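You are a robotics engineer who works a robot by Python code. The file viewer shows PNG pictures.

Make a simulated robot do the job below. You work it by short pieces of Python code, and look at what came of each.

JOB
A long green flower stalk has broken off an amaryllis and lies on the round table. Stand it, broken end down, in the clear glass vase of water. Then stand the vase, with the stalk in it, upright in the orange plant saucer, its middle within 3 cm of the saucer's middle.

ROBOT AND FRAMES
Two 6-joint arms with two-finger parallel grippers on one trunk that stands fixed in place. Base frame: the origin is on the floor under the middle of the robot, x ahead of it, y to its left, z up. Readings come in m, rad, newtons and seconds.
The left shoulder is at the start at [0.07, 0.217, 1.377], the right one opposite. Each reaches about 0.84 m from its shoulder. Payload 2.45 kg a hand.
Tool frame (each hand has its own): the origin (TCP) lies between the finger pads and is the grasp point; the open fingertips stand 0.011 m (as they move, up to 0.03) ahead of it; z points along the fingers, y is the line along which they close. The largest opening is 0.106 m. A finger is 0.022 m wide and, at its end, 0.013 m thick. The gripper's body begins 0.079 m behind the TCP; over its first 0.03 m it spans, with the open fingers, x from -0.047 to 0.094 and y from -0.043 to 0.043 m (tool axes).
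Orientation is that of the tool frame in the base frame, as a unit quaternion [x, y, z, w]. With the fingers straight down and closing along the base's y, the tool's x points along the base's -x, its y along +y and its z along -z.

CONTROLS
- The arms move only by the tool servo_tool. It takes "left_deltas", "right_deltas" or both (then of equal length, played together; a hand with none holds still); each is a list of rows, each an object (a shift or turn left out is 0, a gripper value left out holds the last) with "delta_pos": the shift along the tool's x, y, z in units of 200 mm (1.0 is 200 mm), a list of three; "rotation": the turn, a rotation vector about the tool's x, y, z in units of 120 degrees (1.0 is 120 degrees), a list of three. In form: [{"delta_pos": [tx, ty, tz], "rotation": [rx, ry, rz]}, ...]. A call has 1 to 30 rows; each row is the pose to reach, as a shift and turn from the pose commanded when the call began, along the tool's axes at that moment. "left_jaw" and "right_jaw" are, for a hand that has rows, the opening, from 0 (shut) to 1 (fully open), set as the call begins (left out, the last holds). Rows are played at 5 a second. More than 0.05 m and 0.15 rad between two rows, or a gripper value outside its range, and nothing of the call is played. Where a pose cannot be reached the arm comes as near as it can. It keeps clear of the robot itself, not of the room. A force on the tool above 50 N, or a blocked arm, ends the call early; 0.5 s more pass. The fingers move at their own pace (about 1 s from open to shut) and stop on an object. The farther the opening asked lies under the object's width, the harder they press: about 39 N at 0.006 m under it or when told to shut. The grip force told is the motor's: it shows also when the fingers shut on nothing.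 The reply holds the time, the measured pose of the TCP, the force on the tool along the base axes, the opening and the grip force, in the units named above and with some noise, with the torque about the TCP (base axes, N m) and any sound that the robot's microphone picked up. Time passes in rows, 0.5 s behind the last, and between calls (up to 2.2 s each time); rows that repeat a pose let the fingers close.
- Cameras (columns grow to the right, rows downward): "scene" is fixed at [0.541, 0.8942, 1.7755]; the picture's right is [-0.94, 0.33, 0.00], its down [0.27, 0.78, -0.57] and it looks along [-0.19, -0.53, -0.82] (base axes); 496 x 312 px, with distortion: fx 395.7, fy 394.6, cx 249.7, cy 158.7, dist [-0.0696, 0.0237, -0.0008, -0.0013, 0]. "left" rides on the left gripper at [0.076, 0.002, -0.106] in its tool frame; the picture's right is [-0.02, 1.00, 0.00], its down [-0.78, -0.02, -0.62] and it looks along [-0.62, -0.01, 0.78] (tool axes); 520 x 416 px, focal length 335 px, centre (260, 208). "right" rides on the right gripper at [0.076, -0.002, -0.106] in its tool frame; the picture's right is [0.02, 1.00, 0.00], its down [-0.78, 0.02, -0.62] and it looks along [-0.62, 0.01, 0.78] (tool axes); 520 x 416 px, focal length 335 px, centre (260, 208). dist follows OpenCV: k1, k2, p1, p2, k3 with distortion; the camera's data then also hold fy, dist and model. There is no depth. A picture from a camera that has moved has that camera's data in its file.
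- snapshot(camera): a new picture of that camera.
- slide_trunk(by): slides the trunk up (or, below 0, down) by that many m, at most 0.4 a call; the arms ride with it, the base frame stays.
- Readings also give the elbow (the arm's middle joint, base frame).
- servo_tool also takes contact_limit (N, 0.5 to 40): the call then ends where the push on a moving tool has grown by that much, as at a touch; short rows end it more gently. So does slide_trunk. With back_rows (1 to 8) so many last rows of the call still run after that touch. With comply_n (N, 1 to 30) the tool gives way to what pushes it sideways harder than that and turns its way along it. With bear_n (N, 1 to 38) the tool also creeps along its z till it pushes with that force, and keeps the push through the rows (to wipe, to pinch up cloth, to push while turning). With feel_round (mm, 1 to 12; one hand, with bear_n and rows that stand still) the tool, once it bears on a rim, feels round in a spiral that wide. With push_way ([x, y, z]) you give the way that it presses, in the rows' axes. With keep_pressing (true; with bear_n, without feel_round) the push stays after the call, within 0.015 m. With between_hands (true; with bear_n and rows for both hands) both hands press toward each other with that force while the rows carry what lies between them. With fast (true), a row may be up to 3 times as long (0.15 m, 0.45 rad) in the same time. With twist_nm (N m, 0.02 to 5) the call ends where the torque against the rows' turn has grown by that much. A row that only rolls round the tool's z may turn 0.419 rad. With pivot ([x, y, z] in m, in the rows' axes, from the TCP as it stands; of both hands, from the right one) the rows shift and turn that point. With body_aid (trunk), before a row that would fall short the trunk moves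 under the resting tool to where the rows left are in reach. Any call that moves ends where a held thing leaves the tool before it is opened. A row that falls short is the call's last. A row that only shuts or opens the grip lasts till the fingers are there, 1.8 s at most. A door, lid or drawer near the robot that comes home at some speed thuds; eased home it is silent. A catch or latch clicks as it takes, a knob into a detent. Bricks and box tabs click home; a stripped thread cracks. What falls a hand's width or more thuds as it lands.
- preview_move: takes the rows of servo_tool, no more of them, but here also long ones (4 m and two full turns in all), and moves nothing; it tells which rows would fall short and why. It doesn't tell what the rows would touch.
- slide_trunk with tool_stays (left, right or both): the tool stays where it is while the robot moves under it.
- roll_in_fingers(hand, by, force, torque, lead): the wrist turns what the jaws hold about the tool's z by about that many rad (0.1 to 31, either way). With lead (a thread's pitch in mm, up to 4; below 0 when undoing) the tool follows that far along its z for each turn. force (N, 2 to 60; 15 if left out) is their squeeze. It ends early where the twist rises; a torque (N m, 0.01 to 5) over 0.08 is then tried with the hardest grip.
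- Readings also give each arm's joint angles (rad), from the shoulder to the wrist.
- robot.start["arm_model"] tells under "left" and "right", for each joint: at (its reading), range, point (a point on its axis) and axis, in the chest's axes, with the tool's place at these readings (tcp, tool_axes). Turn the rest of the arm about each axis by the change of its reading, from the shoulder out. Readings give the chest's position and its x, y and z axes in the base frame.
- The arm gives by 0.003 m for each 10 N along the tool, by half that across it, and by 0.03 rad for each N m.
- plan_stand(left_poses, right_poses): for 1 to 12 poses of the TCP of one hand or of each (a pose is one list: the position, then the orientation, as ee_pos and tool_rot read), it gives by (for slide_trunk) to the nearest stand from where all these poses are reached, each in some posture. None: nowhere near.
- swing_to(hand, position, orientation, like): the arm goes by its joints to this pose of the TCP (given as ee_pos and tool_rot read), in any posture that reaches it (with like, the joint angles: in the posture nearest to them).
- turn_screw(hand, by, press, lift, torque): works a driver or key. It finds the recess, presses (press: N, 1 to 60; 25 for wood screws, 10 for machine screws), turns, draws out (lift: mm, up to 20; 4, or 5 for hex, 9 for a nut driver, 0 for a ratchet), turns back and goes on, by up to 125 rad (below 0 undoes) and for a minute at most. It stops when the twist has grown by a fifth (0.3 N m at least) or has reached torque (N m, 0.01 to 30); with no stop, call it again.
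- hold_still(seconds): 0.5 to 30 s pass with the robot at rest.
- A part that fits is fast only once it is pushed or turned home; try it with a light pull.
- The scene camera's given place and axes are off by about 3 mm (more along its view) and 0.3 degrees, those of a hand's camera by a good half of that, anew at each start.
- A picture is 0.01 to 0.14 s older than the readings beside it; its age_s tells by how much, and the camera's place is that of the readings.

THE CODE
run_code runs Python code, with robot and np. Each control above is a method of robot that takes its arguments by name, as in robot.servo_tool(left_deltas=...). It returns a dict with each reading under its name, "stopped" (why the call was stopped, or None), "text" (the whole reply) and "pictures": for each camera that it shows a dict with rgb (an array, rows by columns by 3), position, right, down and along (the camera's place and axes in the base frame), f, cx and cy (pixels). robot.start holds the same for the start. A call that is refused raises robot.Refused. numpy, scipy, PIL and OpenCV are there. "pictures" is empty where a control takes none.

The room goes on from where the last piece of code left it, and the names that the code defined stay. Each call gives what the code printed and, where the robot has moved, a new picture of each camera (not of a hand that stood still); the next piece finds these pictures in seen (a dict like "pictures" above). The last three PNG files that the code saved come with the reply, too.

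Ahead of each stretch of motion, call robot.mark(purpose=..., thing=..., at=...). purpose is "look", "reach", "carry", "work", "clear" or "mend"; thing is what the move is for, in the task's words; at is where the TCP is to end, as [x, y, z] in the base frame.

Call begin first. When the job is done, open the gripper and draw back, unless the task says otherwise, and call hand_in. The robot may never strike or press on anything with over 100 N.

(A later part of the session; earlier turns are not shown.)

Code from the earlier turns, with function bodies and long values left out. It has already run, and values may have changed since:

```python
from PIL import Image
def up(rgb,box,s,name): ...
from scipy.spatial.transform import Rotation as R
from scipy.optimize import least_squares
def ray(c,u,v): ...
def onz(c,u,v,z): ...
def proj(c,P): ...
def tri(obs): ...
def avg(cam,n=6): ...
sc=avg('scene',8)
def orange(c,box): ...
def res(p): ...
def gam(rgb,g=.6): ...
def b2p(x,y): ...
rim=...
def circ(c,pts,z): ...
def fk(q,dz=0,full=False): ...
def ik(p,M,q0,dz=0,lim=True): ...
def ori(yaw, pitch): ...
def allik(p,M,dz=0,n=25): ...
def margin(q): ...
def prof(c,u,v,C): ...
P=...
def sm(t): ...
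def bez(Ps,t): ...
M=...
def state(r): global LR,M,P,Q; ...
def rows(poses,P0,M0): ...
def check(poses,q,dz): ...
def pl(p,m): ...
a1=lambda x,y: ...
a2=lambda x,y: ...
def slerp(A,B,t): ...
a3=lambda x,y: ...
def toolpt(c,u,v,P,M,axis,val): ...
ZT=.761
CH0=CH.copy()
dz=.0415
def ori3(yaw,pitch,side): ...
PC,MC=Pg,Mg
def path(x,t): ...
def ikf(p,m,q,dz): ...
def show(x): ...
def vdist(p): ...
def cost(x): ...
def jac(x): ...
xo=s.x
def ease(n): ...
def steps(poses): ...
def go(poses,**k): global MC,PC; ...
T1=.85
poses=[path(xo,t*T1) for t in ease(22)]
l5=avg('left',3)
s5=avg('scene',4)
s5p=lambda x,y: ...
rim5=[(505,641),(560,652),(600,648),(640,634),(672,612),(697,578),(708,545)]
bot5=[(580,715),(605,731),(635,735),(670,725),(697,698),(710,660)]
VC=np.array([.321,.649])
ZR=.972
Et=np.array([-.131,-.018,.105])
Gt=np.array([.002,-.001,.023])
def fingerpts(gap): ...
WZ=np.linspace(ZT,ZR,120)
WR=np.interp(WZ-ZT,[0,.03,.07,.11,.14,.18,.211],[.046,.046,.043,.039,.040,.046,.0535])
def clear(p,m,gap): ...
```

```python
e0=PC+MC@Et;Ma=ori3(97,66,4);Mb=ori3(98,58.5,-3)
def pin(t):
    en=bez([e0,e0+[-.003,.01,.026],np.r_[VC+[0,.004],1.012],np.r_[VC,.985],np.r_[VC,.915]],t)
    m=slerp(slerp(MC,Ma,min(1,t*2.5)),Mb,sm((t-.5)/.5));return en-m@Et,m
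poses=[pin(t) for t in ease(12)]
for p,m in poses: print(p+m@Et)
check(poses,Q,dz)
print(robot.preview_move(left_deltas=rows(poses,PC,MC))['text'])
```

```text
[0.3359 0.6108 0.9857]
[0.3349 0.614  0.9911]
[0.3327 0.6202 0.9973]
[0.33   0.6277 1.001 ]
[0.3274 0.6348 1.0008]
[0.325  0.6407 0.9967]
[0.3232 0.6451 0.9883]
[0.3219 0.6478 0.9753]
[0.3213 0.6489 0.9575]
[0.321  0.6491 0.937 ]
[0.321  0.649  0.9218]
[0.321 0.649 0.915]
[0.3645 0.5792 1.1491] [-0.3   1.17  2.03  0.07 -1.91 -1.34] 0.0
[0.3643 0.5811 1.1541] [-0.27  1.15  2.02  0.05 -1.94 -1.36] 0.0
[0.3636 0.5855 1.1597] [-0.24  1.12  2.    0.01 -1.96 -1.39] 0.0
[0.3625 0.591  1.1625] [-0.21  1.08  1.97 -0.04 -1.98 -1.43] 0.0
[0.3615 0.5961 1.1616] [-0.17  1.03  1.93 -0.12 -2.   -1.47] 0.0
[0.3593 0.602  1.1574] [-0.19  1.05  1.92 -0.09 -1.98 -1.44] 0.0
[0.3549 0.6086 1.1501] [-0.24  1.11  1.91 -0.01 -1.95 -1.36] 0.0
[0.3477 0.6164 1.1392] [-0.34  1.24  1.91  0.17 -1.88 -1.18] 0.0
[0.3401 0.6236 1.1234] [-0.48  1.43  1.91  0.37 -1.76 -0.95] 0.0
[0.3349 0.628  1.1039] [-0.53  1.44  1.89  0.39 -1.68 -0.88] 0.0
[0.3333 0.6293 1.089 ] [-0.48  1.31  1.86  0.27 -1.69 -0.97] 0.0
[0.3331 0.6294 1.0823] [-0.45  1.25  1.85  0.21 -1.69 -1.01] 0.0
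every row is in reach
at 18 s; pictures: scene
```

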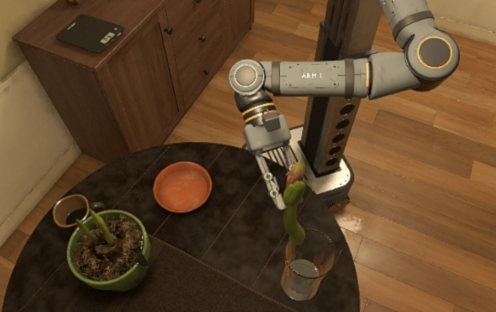

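```python
Ma=ori3(93,66,4.5);Mb=ori3(100,60,-2)
def pin(t):
    en=bez([e0,e0+[-.003,.01,.026],np.r_[VC+[0,.004],1.012],np.r_[VC,.985],np.r_[VC,.915]],t)
    m=slerp(slerp(MC,Ma,min(1,t*2.)),Mb,np.clip((t-.55)/.45,0,1)**1.3);return en-m@Et,m
poses=[pin(t) for t in ease(13)]
check(poses,Q,dz)
go(poses)
l6=avg('left',3);up(gam(l6['rgb']),(130,80,390,340),4,'l6.png')
s6=avg('scene',4);up(gam(s6['rgb']),(240,150,370,312),7,'s6.png')
```

```text
[0.3644 0.5791 1.1489] [-0.31  1.18  2.03  0.09 -1.91 -1.32] 0.0
[0.3639 0.5808 1.1535] [-0.3   1.2   2.03  0.1  -1.92 -1.32] 0.0
[0.3628 0.5846 1.159 ] [-0.31  1.22  2.03  0.12 -1.92 -1.3 ] 0.0
[0.3613 0.5894 1.1624] [-0.31  1.24  2.02  0.13 -1.93 -1.29] 0.0
[0.3598 0.5942 1.1627] [-0.31  1.23  2.    0.11 -1.93 -1.3 ] 0.0
[0.3584 0.5982 1.1599] [-0.3   1.2   1.98  0.06 -1.93 -1.33] 0.0
[0.357  0.6019 1.1539] [-0.3   1.17  1.97  0.02 -1.92 -1.34] 0.0
[0.3536 0.6077 1.1457] [-0.32  1.19  1.95  0.06 -1.9  -1.29] 0.0
[0.3495 0.6133 1.134 ] [-0.33  1.19  1.92  0.09 -1.87 -1.24] 0.0
[0.3453 0.6182 1.1184] [-0.34  1.17  1.89  0.09 -1.84 -1.2 ] 0.0
[0.3413 0.6224 1.1005] [-0.34  1.12  1.85  0.07 -1.81 -1.18] 0.0
[0.3386 0.625  1.0874] [-0.33  1.09  1.82  0.05 -1.78 -1.17] 0.0
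[0.3374 0.6261 1.0815] [-0.33  1.07  1.81  0.05 -1.77 -1.16] 0.0
(np.float64(0.01875157153707076), 0.04543796527868835) every row is in reach
stopped None P [0.3374 0.6264 1.0818] z [-0.1391  0.8575 -0.4953] gap 0.0223 gf 13.1 F [-0.4, 0.2, -0.9] T [-0.02, -0.01, 0.01] q [-0.323  1.068  0.     1.801  0.037 -1.773 -1.168] chest [0.0045, 0.0032, 1.42]
err [-0.      0.0003  0.0003] [0.0042 0.0061 0.0034] ["left joints allow a turn about the tool's z of: [1.745, -4.189]", 'stops so far: 1']
at 21 s; pictures: scene, left, l6.png, s6.png
```

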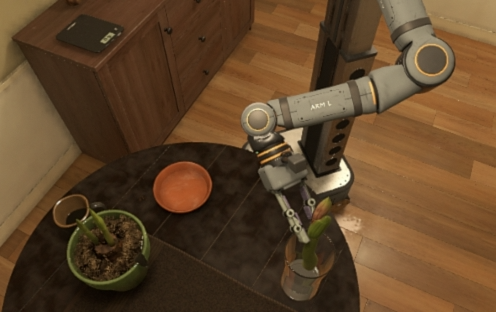

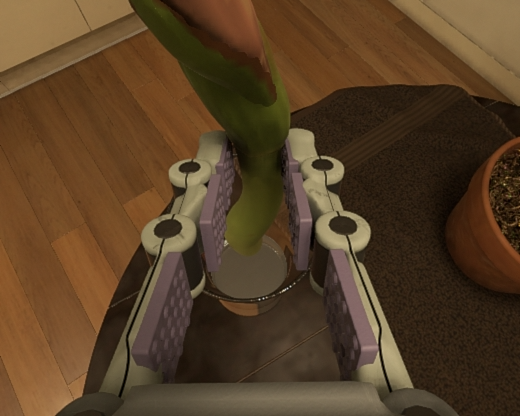

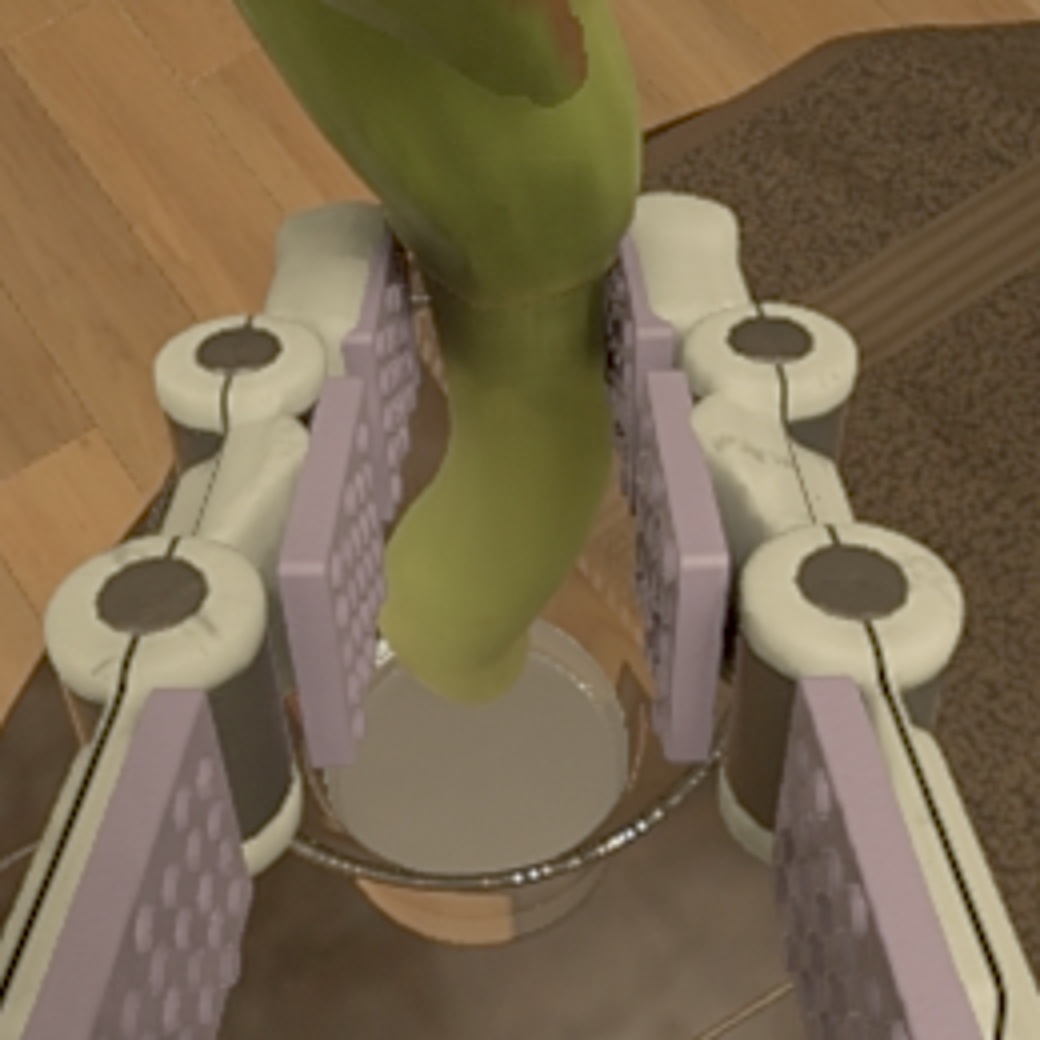

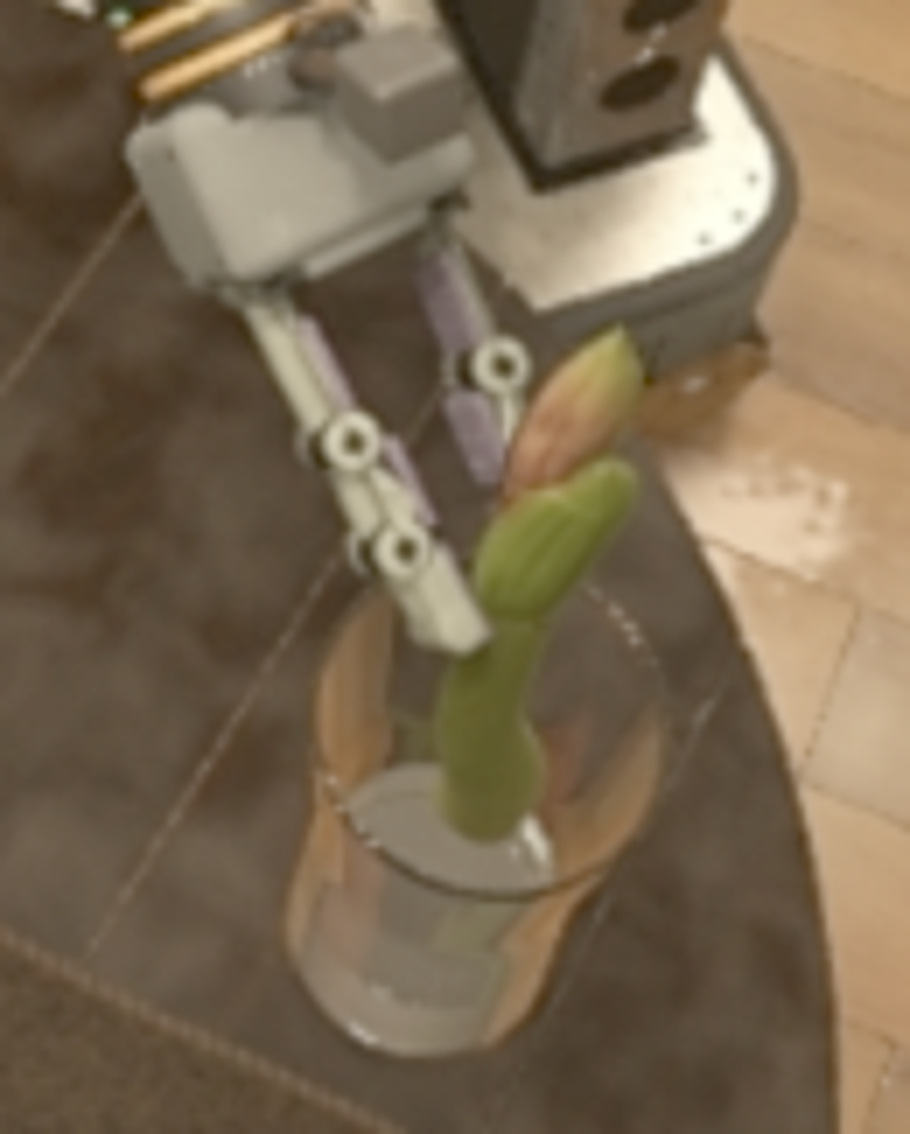

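```python
a6=lambda x,y:(130+x/4-.5,80+y/4-.5)
rim6=[(297,840),(350,865),(420,880),(490,881),(540,873),(600,850),(650,820),(700,778),(725,745),(420,298)]
def res(p):
    o=[]
    for c,pts in ((l6,[a6(*x) for x in rim6]),(l5,[a3(*x) for x in rim5]+[(190+267/6-.5,110+273/6-.5)])):
        o+=[np.linalg.norm(onz(c,u,v,p[2])[:2]-p[:2])-p[3] for u,v in pts]
    return o
f=least_squares(res,[.32,.65,.97,.053]);print(f.x,np.round(f.fun,4))
wat6=[(335,810),(380,858),(430,877),(560,858),(610,810),(629,750),(615,690),(580,645),(540,620)]
for z in (.81,.825,.84,.855): print(z,circ(l6,[a6(*p) for p in wat6],z))
print(circ(l6,[a6(*p) for p in [(360,890),(400,927),(460,944),(520,937),(570,910),(600,875)]],ZT+.003))
Mf=ori3(97,49,-6);u=Mf@(Gt-Et);u/=np.linalg.norm(u)
ef=np.r_[VC,ZT+.11]+u*(.812-ZT-.11)/u[2];Pf=ef-Mf@Et;print(Pf,ef,clear(Pf,Mf,.0223),clear(Pf,Mf,.042))
def pdown(t):
    m=slerp(Mb,Mf,t);m=slerp(m,ori3(98.5,60-11*t,-6),min(1,2*t)*(1-t));u=m@(Gt-Et);u/=np.linalg.norm(u)
    ez=.915+(.812-.915)*t;zc=max(ez,ZT+.11)
    return np.r_[VC,zc]+u*(ez-zc)/u[2]-m@Et,m
for t in np.linspace(0,1,8): p,m=pdown(t);print(p,p+m@Et,round(clear(p,m,.0223),4))
```

```text
[0.3222 0.6503 0.9782 0.0546] [-0.0007 -0.0005 -0.0005 -0.0003 -0.      0.      0.0002  0.0008  0.0009
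  0.0008  0.0007  0.0002  0.0002  0.0005  0.0006 -0.0004 -0.0017 -0.0007]
0.81 (array([0.321 , 0.6555, 0.0433]), np.float64(0.0014420670448096126))
0.825 (array([0.3219, 0.6524, 0.0417]), np.float64(0.001386956202332821))
0.84 (array([0.3228, 0.6493, 0.04  ]), np.float64(0.0013318453598560155))
0.855 (array([0.3237, 0.6461, 0.0383]), np.float64(0.0012767345173792194))
(array([0.321 , 0.6489, 0.0481]), np.float64(0.00022220375513038254))
[0.3214 0.6461 0.9807] [0.3219 0.6394 0.812 ] 0.014273278385174256 0.008694263916792632
[0.3374 0.6261 1.0815] [0.321 0.649 0.915] 0.0848
[0.3324 0.6298 1.0676] [0.321  0.649  0.9003] 0.0723
[0.3289 0.6338 1.0535] [0.321  0.649  0.8856] 0.0597
[0.3266 0.638  1.0393] [0.321  0.649  0.8709] 0.0469
[0.3252 0.6412 1.0248] [0.3209 0.6478 0.8561] 0.0349
[0.3241 0.6437 1.0102] [0.3209 0.6458 0.8414] 0.0257
[0.3228 0.6453 0.9955] [0.3212 0.643  0.8267] 0.0213
[0.3214 0.6461 0.9807] [0.3219 0.6394 0.812 ] 0.0143
at 21 s; pictures: none, as the robot has not moved
```

```python
VC=np.array([.3215,.6495]);ZR=.976
WZ=np.linspace(ZT,ZR,120);WR=np.interp(WZ-ZT,[0,.03,.07,.11,.14,.18,.215],[.046,.046,.043,.039,.040,.046,.054])
go([pdown(.78*t) for t in ease(8)])
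assert LR['stopped'] is None
go([pdown(t) for t in (.86,.93,.99)],contact_limit=3)
print(clear(P,M,.0223),clear(P,M,.042),clear(P,M,.05))
l7=avg('left',3);up(gam(l7['rgb']),(0,0,520,416),2.5,'l7.png')
s7=avg('scene',4);up(gam(s7['rgb']),(240,150,370,312),7,'s7.png')
```

```text
(np.float64(0.015240912309164354), 0.030986408730280964) every row is in reach
stopped None P [0.3243 0.6459 1.0042] z [-0.0494  0.7832 -0.6199] gap 0.0223 gf 13.3 F [0.1, 0.3, 0.2] T [-0.03, -0.01, 0.01] q [-0.433  1.063  0.     1.676  0.127 -1.456 -1.056] chest [0.0044, 0.0033, 1.42]
err [0.0003 0.0009 0.0007] [ 0.0014  0.0022 -0.0015] ["left joints allow a turn about the tool's z of: [1.92, -4.014]", 'stops so far: 1']
(np.float64(0.008316788892682876), 0.016819298591387172) every row is in reach
stopped None P [0.3216 0.649  0.9824] z [-0.0228  0.759  -0.6507] gap 0.0223 gf 12.7 F [-0.1, -0.1, -1.3] T [-0.01, 0.0, 0.03] q [-0.433  1.026  0.     1.63   0.12  -1.375 -1.066] chest [0.0045, 0.0032, 1.42]
err [-0.0004  0.0024  0.0006] [ 0.0005 -0.0009 -0.0025] ["left joints allow a turn about the tool's z of: [1.92, -4.014]", 'stops so far: 1']
0.013355338639716796 0.007145028955187663 0.004264643157534554
at 25 s; pictures: scene, left, l7.png, s7.png
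```

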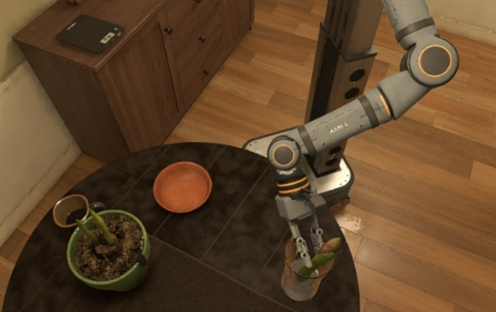

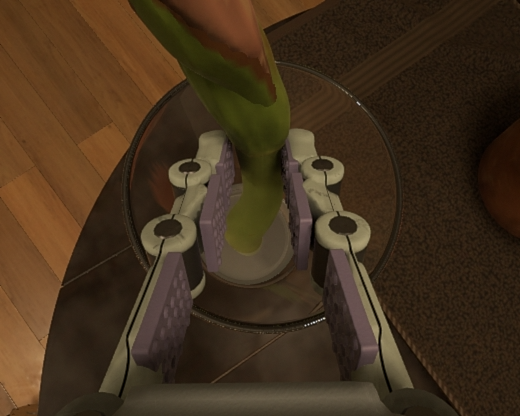

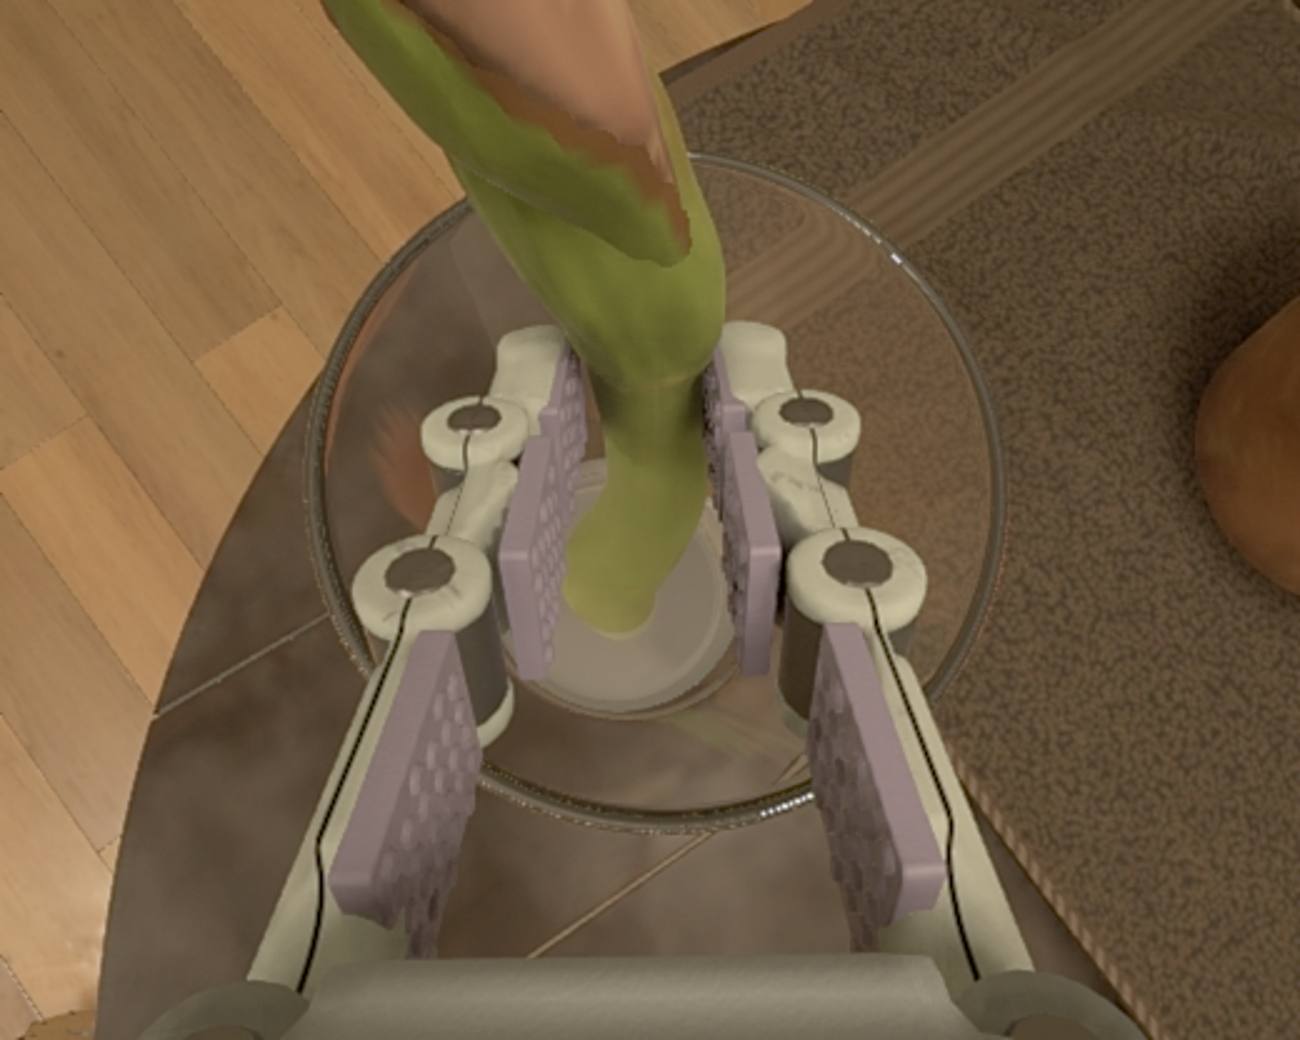

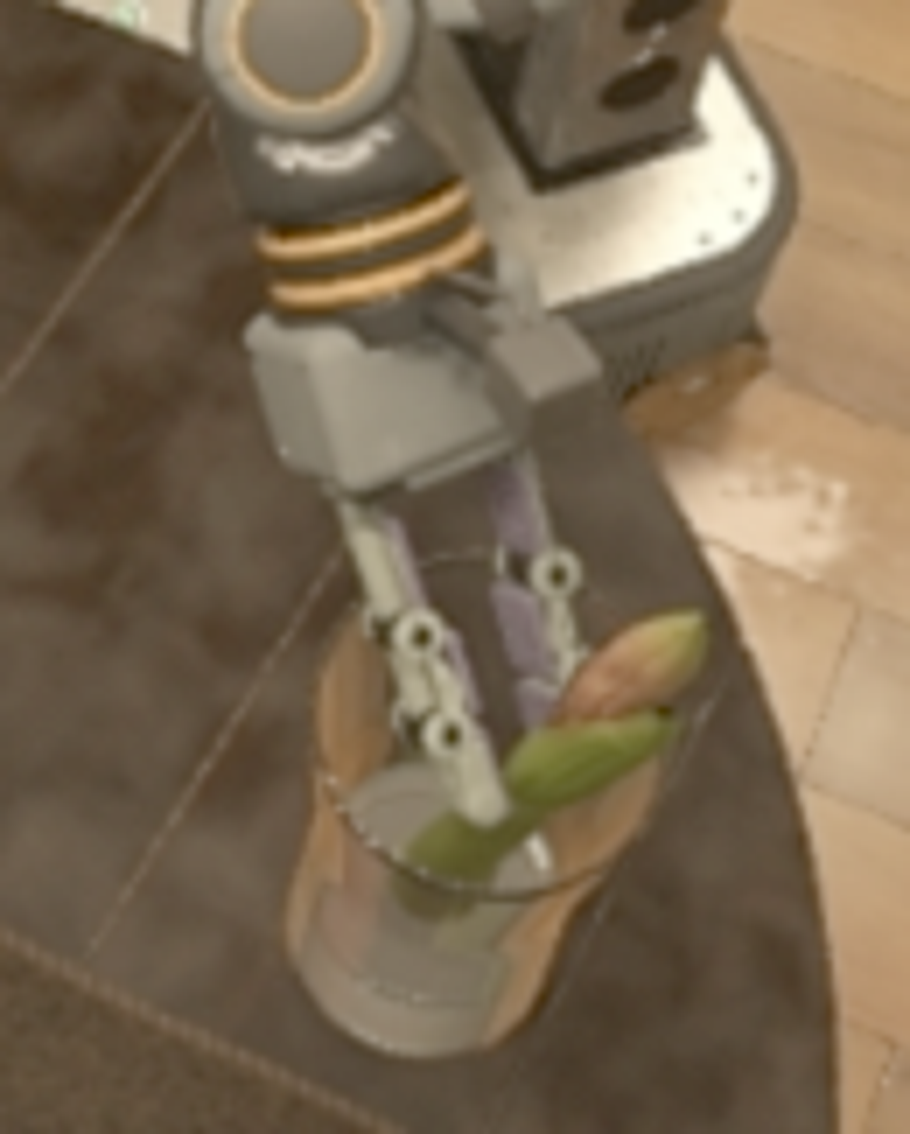

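```python
rim7=[(700,160),(790,183),(850,217),(897,260),(950,330),(990,430),(997,530),(975,630),(935,695),(800,800),(765,814),(680,824),(580,812),(495,777),(355,645),(320,550),(316,450),(340,350),(390,270),(460,208)]
def res(p):
    o=[]
    for c,pts in ((l7,[a3(*x) for x in rim7]),(l6,[a6(*x) for x in rim6]),(l5,[a3(*x) for x in rim5]+[(190+267/6-.5,110+273/6-.5)])):
        o+=[np.linalg.norm(onz(c,u,v,p[2])[:2]-p[:2])-p[3] for u,v in pts]
    return o
f=least_squares(res,[.32,.65,.97,.053]);print(f.x,np.std(f.fun))
robot.mark(purpose='clear',thing='green flower stalk',at=(PC-.1*MC[:,2]).tolist())
state(robot.servo_tool(left_deltas=[{}],left_jaw=.031/.106))
state(robot.servo_tool(left_deltas=[{}],left_jaw=.043/.106))
l8=avg('left',3);up(gam(l8['rgb']),(0,0,520,416),2,'l8.png')
s8=avg('scene',4);up(gam(s8['rgb']),(240,150,370,312),6,'s8.png')
```

```text
[0.3232 0.6487 0.9827 0.0536] 0.0006014424392322085
stopped None P [0.3207 0.6466 0.9829] z [-0.0207  0.7579 -0.6521] gap 0.0313 gf 0.2 F [0.6, -0.1, -0.3] T [0.01, -0.04, -0.02] q [-0.435  1.03   0.     1.634  0.126 -1.375 -1.065] chest [0.0044, 0.0027, 1.42]
stopped None P [0.3199 0.6481 0.9811] z [-0.0236  0.7556 -0.6546] gap 0.0433 gf 0.2 F [0.2, -0.1, 1.1] T [-0.05, -0.02, 0.0] q [-0.431  1.026  0.     1.628  0.124 -1.374 -1.072] chest [0.0033, 0.0034, 1.4189]
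at 27 s; pictures: scene, left, l8.png, s8.png
```

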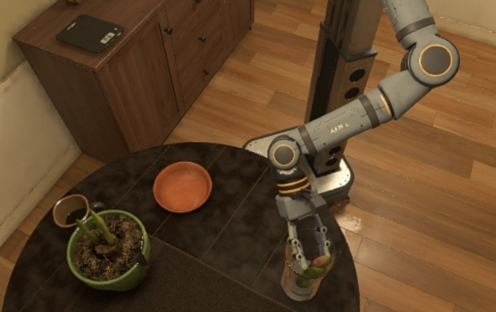

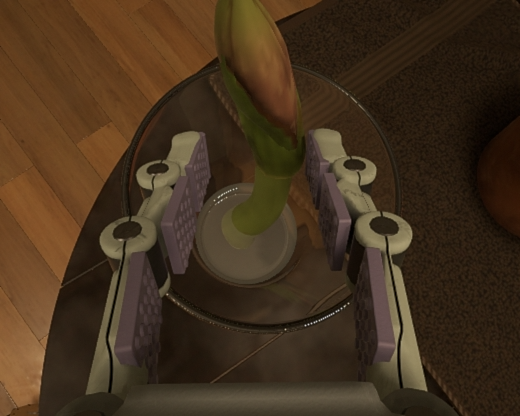

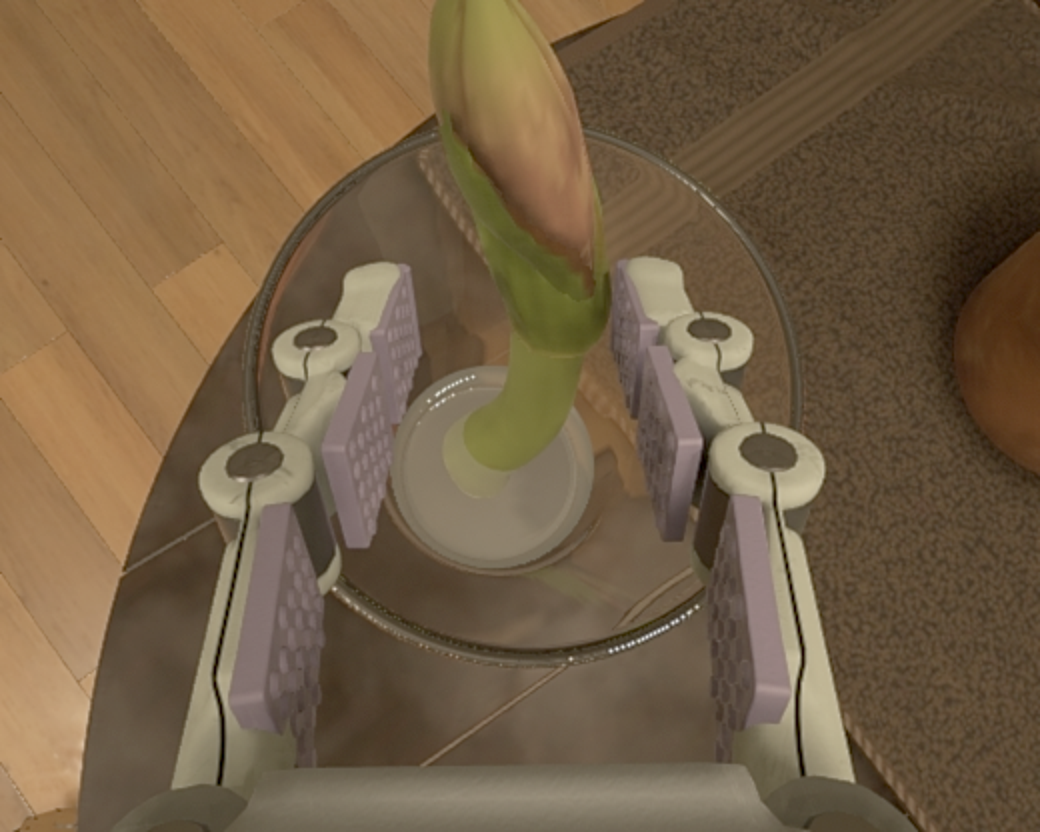

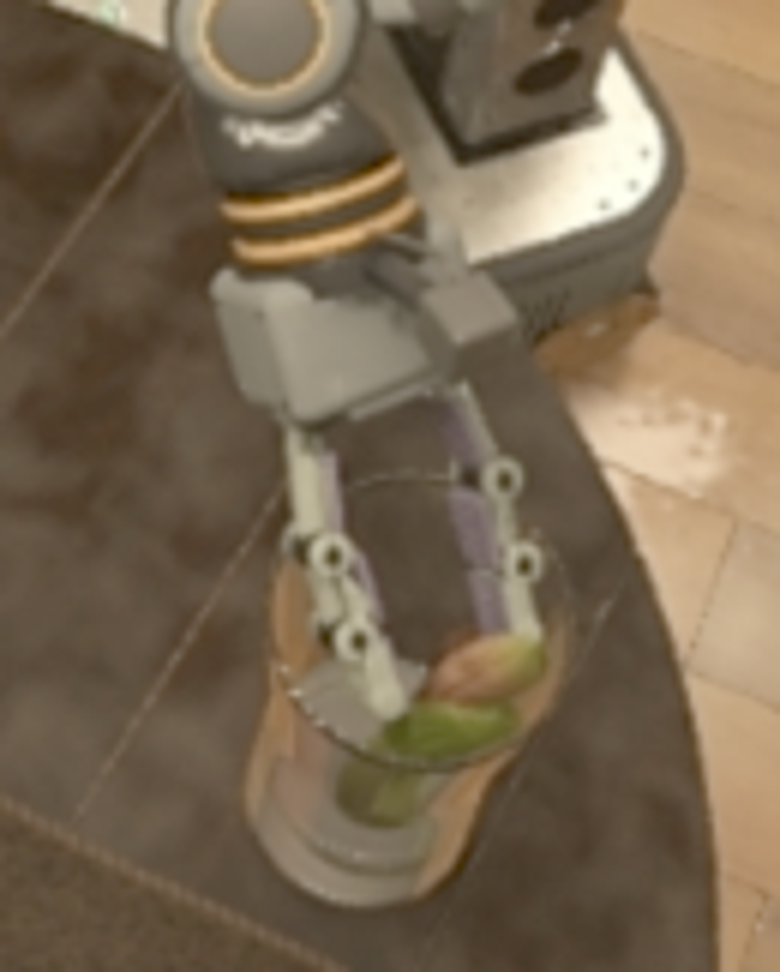

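```python
VC=np.array([.3225,.649]);ZR=.981
WZ=np.linspace(ZT,ZR,120);WR=np.interp(WZ-ZT,[0,.03,.07,.11,.14,.18,.22],[.048,.048,.045,.042,.042,.047,.054])
hd=lambda y:np.array([np.cos(np.radians(y)),np.sin(np.radians(y)),0])
Mv=ori(70,90);Pa=np.r_[VC,.955]-.125*hd(70)
def pout(t):
    return bez([PC,PC-.09*MC[:,2],Pa+[0.003,0.0,.075],Pa],t),slerp(MC,Mv,sm((t-.15)/.85))
poses=[pout(t) for t in ease(14)]
check(poses,Q,dz);print([round(clear(p,m,.043),3).item() for p,m in poses],steps(poses))
SC=np.array([.536,.279])
q=np.array([-.3,.5,0,1,-1.5,-1,-.6])
check([(Pa-[0,0,.08],Mv),(np.r_[VC,.875],Mv),(np.r_[VC,.94],Mv),(np.r_[(VC+SC)/2,.94],ori(48,90)),(np.r_[SC,.94],ori(28,90)),(np.r_[SC,.88],ori(28,90)),(np.r_[SC,.885]-.12*hd(28),ori(28,90))],q,dz-.08)
```

```text
[0.3221 0.6424 0.9853] [-0.44  1.03  1.65  0.13 -1.39 -1.06] 0.0
[0.3219 0.6325 0.9931] [-0.46  1.06  1.7   0.15 -1.43 -1.03] 0.0
[0.3204 0.6175 1.0034] [-0.5   1.1   1.77  0.18 -1.48 -0.99] 0.0
[0.3174 0.602  1.0118] [-0.53  1.11  1.84  0.16 -1.53 -0.95] 0.0
[0.3132 0.5877 1.0172] [-0.55  1.06  1.9   0.04 -1.58 -0.97] 0.0
[0.3083 0.5749 1.0194] [-0.56  0.95  1.94 -0.16 -1.61 -1.03] 0.0
[0.3029 0.5634 1.0185] [-0.57  0.81  1.95 -0.41 -1.59 -1.11] 0.0
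[0.2973 0.5536 1.0145] [-0.59  0.66  1.92 -0.67 -1.53 -1.17] 0.0
[0.292  0.5454 1.0074] [-0.61  0.54  1.87 -0.91 -1.44 -1.17] 0.0
[0.2873 0.5391 0.9974] [-0.61  0.45  1.79 -1.12 -1.36 -1.13] 0.0
[0.2834 0.5346 0.9842] [-0.59  0.39  1.69 -1.29 -1.31 -1.06] 0.0
[0.2809 0.5322 0.9698] [-0.57  0.35  1.59 -1.4  -1.28 -1.  ] 0.0
[0.28   0.5316 0.9595] [-0.55  0.33  1.54 -1.44 -1.27 -0.96] 0.0
[0.2797 0.5315 0.955 ] [-0.54  0.32  1.51 -1.45 -1.27 -0.94] 0.0
[0.005, 0.003, 0.002, 0.0, 0.007, 0.015, 0.02, 0.025, 0.03, 0.036, 0.042, 0.043, 0.045, 0.046] (np.float64(0.01824337295475517), 0.1281453013504657)
[0.2797 0.5315 0.875 ] [-0.54  0.32  1.51 -1.45 -1.27 -0.94] 0.0
[0.3225 0.649  0.875 ] [-0.35  0.54  1.22 -1.29 -1.12 -0.84] 0.0
[0.3225 0.649  0.94  ] [-0.53  0.73  1.53 -1.04 -1.25 -0.98] 0.0
[0.4293 0.464  0.94  ] [-0.42  0.29  1.69 -1.54 -0.91 -1.18] 0.0
[0.536 0.279 0.94 ] [-0.22 -0.13  1.56 -2.1  -0.54 -1.11] 0.0
[0.536 0.279 0.88 ] [-0.14 -0.1   1.28 -2.3  -0.66 -0.84] 0.0
[0.43   0.2227 0.885 ] [-0.47 -0.29  1.52 -2.6  -0.7  -0.71] 0.0
at 27 s; pictures: none, as the robot has not moved
```

```python
P0_,M0_=PC.copy(),MC.copy()
def pout(t):
    return bez([P0_,P0_+[.002,-.028,.085],Pa+[0.003,0.0,.095],Pa],t),slerp(M0_,Mv,sm((t-.15)/.85))
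poses=[pout(t) for t in ease(15)]
cl=[round(clear(p,m,.043),3).item() for p,m in poses];print(cl,[round(clear(p,m,.106),3).item() for p,m in poses]);check(poses,Q,dz)
assert min(cl)>=.005
robot.mark(purpose='clear',thing='green flower stalk',at=poses[7][0].tolist())
go(poses[:8])
assert LR['stopped'] is None
robot.mark(purpose='reach',thing='clear glass vase',at=[*VC.tolist(),.875])
go(poses[8:],left_jaw=1.)
assert LR['stopped'] is None
state(robot.slide_trunk(by=-.075));PC=PC-[0,0,.075];dz=LR['chest position'][2]-CH0[2];print(P-PC,dz)
l9=avg('left',4);up(gam(l9['rgb']),(0,0,520,416),2.5,'l9.png')
s9=avg('scene',4);up(gam(s9['rgb']),(240,150,370,312),6,'s9.png')
```

```text
[0.006, 0.009, 0.014, 0.017, 0.019, 0.023, 0.027, 0.03, 0.031, 0.032, 0.034, 0.039, 0.043, 0.045, 0.046] [0.011, 0.01, 0.009, 0.015, 0.024, 0.033, 0.038, 0.041, 0.042, 0.045, 0.048, 0.054, 0.057, 0.059, 0.06]
[0.3221 0.6449 0.9864] [-0.44  1.04  1.65  0.14 -1.39 -1.06] 0.0
[0.3219 0.6404 0.9969] [-0.48  1.1   1.69  0.19 -1.41 -1.02] 0.0
[0.3206 0.6321 1.011 ] [-0.54  1.19  1.76  0.26 -1.44 -0.94] 0.0
[0.318  0.6214 1.0231] [-0.6   1.29  1.83  0.31 -1.46 -0.85] 0.0
[0.3144 0.6096 1.0313] [-0.65  1.31  1.89  0.27 -1.5  -0.8 ] 0.0
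[0.3101 0.5972 1.0358] [-0.65  1.23  1.94  0.11 -1.58 -0.85] 0.0
[0.3053 0.5847 1.0368] [-0.63  1.07  1.97 -0.13 -1.62 -0.95] 0.0
[0.3002 0.5725 1.0341] [-0.63  0.89  1.97 -0.4  -1.61 -1.06] 0.0
[0.2952 0.5611 1.028 ] [-0.63  0.73  1.95 -0.67 -1.54 -1.14] 0.0
[0.2905 0.5509 1.0185] [-0.63  0.59  1.89 -0.91 -1.45 -1.16] 0.0
[0.2863 0.5424 1.0057] [-0.63  0.48  1.8  -1.11 -1.37 -1.13] 0.0
[0.2829 0.5361 0.9896] [-0.61  0.4   1.7  -1.28 -1.32 -1.07] 0.0
[0.2808 0.5326 0.9724] [-0.57  0.35  1.6  -1.39 -1.28 -1.  ] 0.0
[0.28   0.5316 0.9603] [-0.55  0.33  1.54 -1.44 -1.27 -0.96] 0.0
[0.2797 0.5315 0.955 ] [-0.54  0.32  1.51 -1.45 -1.27 -0.94] 0.0
(np.float64(0.016432635897342895), 0.11481263513423974) every row is in reach
stopped None P [0.2997 0.5717 1.0366] z [ 0.1235  0.915  -0.3841] gap 0.0433 gf 0.0 F [-0.1, -0.1, 0.4] T [-0.01, 0.0, 0.02] q [-0.63   0.904  0.     1.976 -0.391 -1.613 -1.063] chest [0.0022, 0.0017, 1.4188]
err [-0.0005 -0.0008  0.0025] [-0.0016  0.0051 -0.0011] ["left joints allow a turn about the tool's z of: [1.92, -4.014]", 'stops so far: 1']
(np.float64(0.017676180110580288), 0.11849353329571245) every row is in reach
stopped None P [0.2795 0.5306 0.9561] z [0.3408 0.9402 0.    ] gap 0.1058 gf 0.1 F [-0.2, -0.2, 0.8] T [0.02, 0.0, -0.02] q [-0.532  0.316  0.     1.508 -1.457 -1.267 -0.942] chest [0.0023, 0.0016, 1.4188]
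err [-0.0002 -0.0009  0.0011] [-0.     -0.      0.0013] ["left joints allow a turn about the tool's z of: [1.92, -3.84]", 'stops so far: 1']
stopped None P [0.2788 0.5316 0.8804] z [ 0.3389  0.9408 -0.002 ] gap 0.1058 gf 0.1 F [0.8, -0.6, -0.1] T [0.01, 0.0, -0.04] q [-0.536  0.319  0.     1.511 -1.454 -1.267 -0.942] chest [0.0025, 0.0023, 1.343]
[-0.0009  0.0001  0.0004] -0.03330000000000011
at 33 s; pictures: scene, right, left, l9.png, s9.png
```

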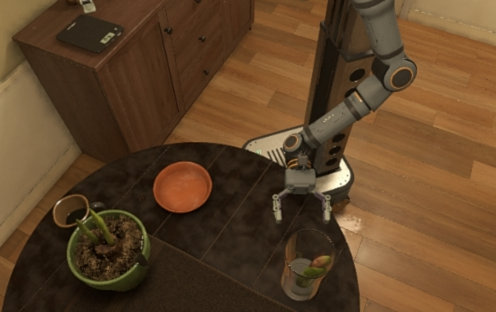

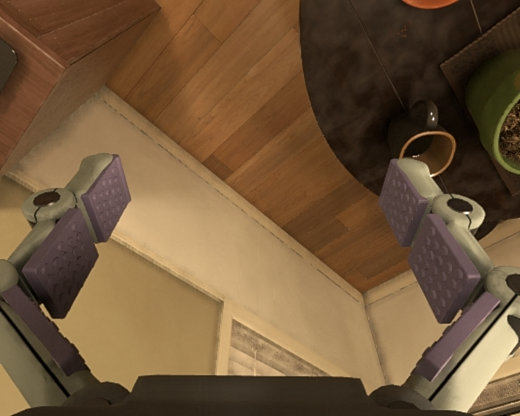

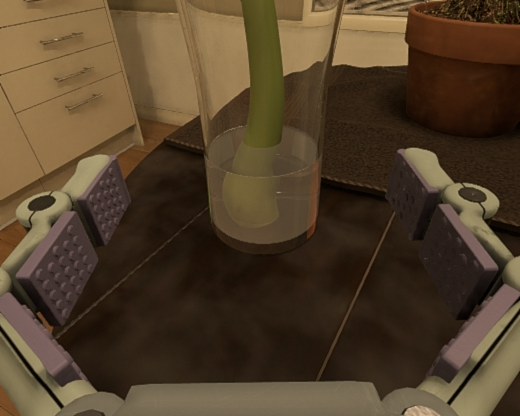

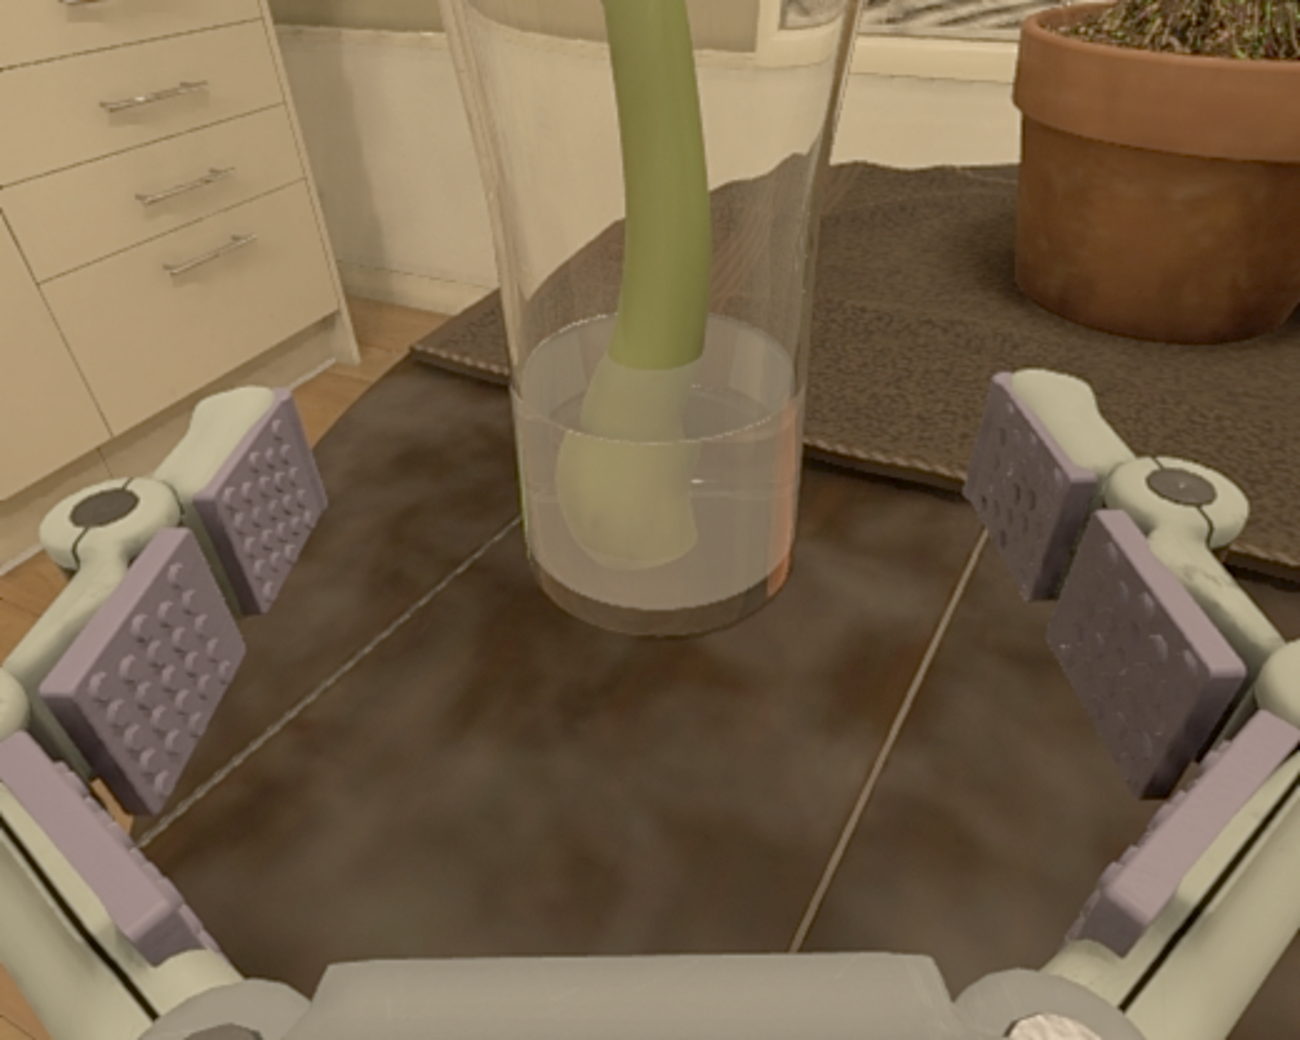

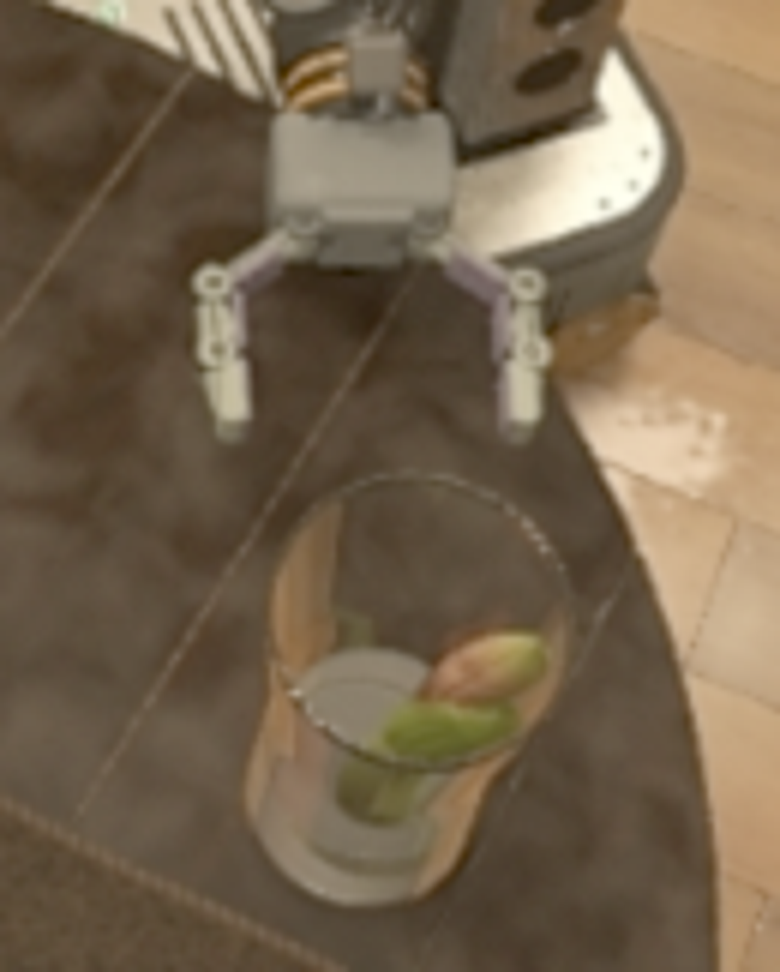

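```python
L_=[(440,0),(455,70),(472,140),(487,210),(498,280),(508,360),(514,440),(521,520)]
R_=[(864,0),(849,70),(834,140),(821,210),(813,280),(808,360),(803,440),(797,520)]
for a,b in zip(L_,R_):
    x,y=prof(l9,*a3(*a),VC),prof(l9,*a3(*b),VC);print(np.round(x,4),np.round(y,4),round(x[0]+y[0],4))
print(circ(l9,[a3(*p) for p in [(530,570),(550,598),(590,622),(650,636),(710,630),(760,607),(785,578)]],ZT+.002))
for pt in [(290,390),(213,497),(187,531),(72,698),(995,376),(1078,480),(1100,512),(1215,672)]: print(toolpt(l9,*a3(*pt),P,M,0,.011))
```

```text
[0.0492 0.1717] [0.0496 0.1697] 0.0987
[0.0482 0.1574] [0.048  0.1554] 0.0961
[0.0465 0.1415] [0.0462 0.1396] 0.0928
[0.0453 0.124 ] [0.0448 0.122 ] 0.0901
[0.045  0.1047] [0.0446 0.1027] 0.0896
[0.0453 0.08  ] [0.0456 0.0781] 0.0909
[0.0469 0.0523] [0.0467 0.0502] 0.0936
[0.0485 0.0204] [0.0476 0.018 ] 0.0961
(array([0.3226, 0.6495, 0.048 ]), np.float64(0.0003076304797161447))
[ 0.011  -0.0578  0.0105]
[ 0.011  -0.0584 -0.0183]
[ 0.011  -0.0587 -0.0255]
[ 0.011  -0.0587 -0.0526]
[0.011  0.0553 0.0107]
[ 0.011   0.0571 -0.0179]
[ 0.011   0.0571 -0.0248]
[ 0.011   0.0576 -0.0513]
at 33 s; pictures: none, as the robot has not moved
```

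```python
VC=np.array([.3226,.6494]);Pv=np.r_[VC,.872]+.001*hd(70)
P0_=PC.copy()
go([(P0_+(Pv-P0_)*t,Mv) for t in ease(10)])
print('lateral',M.T@(np.r_[VC,.872]-P))
assert LR['stopped'] is None and abs((M.T@(np.r_[VC,.872]-P))[1])<.003
state(robot.servo_tool(left_deltas=[{},{}],left_jaw=.078/.106))
```

```text
(np.float64(0.017116618610218612), 1.0170050564534716e-16) every row is in reach
stopped None P [0.3244 0.6485 0.872 ] z [0.3389 0.9408 0.0003] gap 0.1058 gf 0.0 F [0.5, 0.4, 0.4] T [0.01, 0.01, 0.0] q [-0.314  0.525  0.     1.162 -1.323 -1.108 -0.815] chest [0.0031, 0.0027, 1.3447]
err [ 0.0015 -0.0018  0.    ] [-0.0003 -0.002   0.0033] ["left joints allow a turn about the tool's z of: [2.094, -3.84]", 'stops so far: 1']
lateral [ 0.     -0.002   0.0002]
stopped None P [0.3244 0.6496 0.8731] z [ 0.3418  0.9398 -0.0015] gap 0.0886 gf 38.8 F [2.7, -0.8, 1.2] T [0.03, 0.09, -0.03] q [-0.316  0.527  0.     1.166 -1.319 -1.105 -0.822] chest [0.0035, 0.0022, 1.3447]
at 36 s; pictures: scene, left
```

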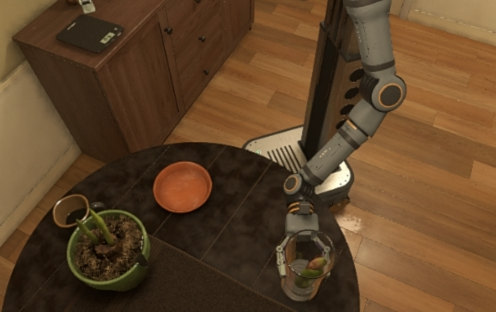

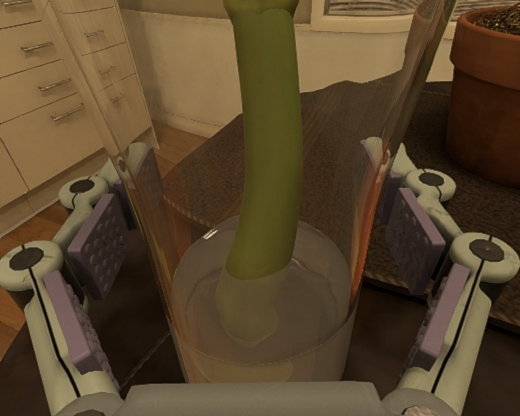

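```python
la=avg('left',3)
Ps=np.r_[SC,.88];Ms=ori(30,90)
robot.mark(purpose='carry',thing='vase with the stalk, into the orange plant saucer',at=Ps.tolist())
P0_=PC.copy();dirc=(np.r_[SC,0]-np.r_[VC,0]);dirc/=np.linalg.norm(dirc)
P1_=P0_+[0,0,.045]+.015*dirc
go([(bez([P0_,P0_+[0,0,.03],P1_],t),Mv) for t in ease(7)])
lb=avg('left',3)
Image.fromarray(np.hstack([gam(la['rgb']),gam(lb['rgb'])])).resize((1560,624),Image.BICUBIC).save('lab.png')
```

```text
(np.float64(0.010780492023301206), 0.0) every row is in reach
stopped None P [0.3297 0.6368 0.9165] z [ 0.3397  0.9405 -0.0031] gap 0.0886 gf 38.6 F [0.6, -0.5, -9.7] T [-0.1, 0.02, 0.01] q [-0.431  0.607  0.     1.422 -1.162 -1.194 -0.969] chest [0.0051, 0.0042, 1.343]
err [-0.0007 -0.0005 -0.0005] [-0.0028  0.0015  0.0025] ["left joints allow a turn about the tool's z of: [1.92, -3.84]", 'stops so far: 1']
at 38 s; pictures: scene, left, lab.png
```

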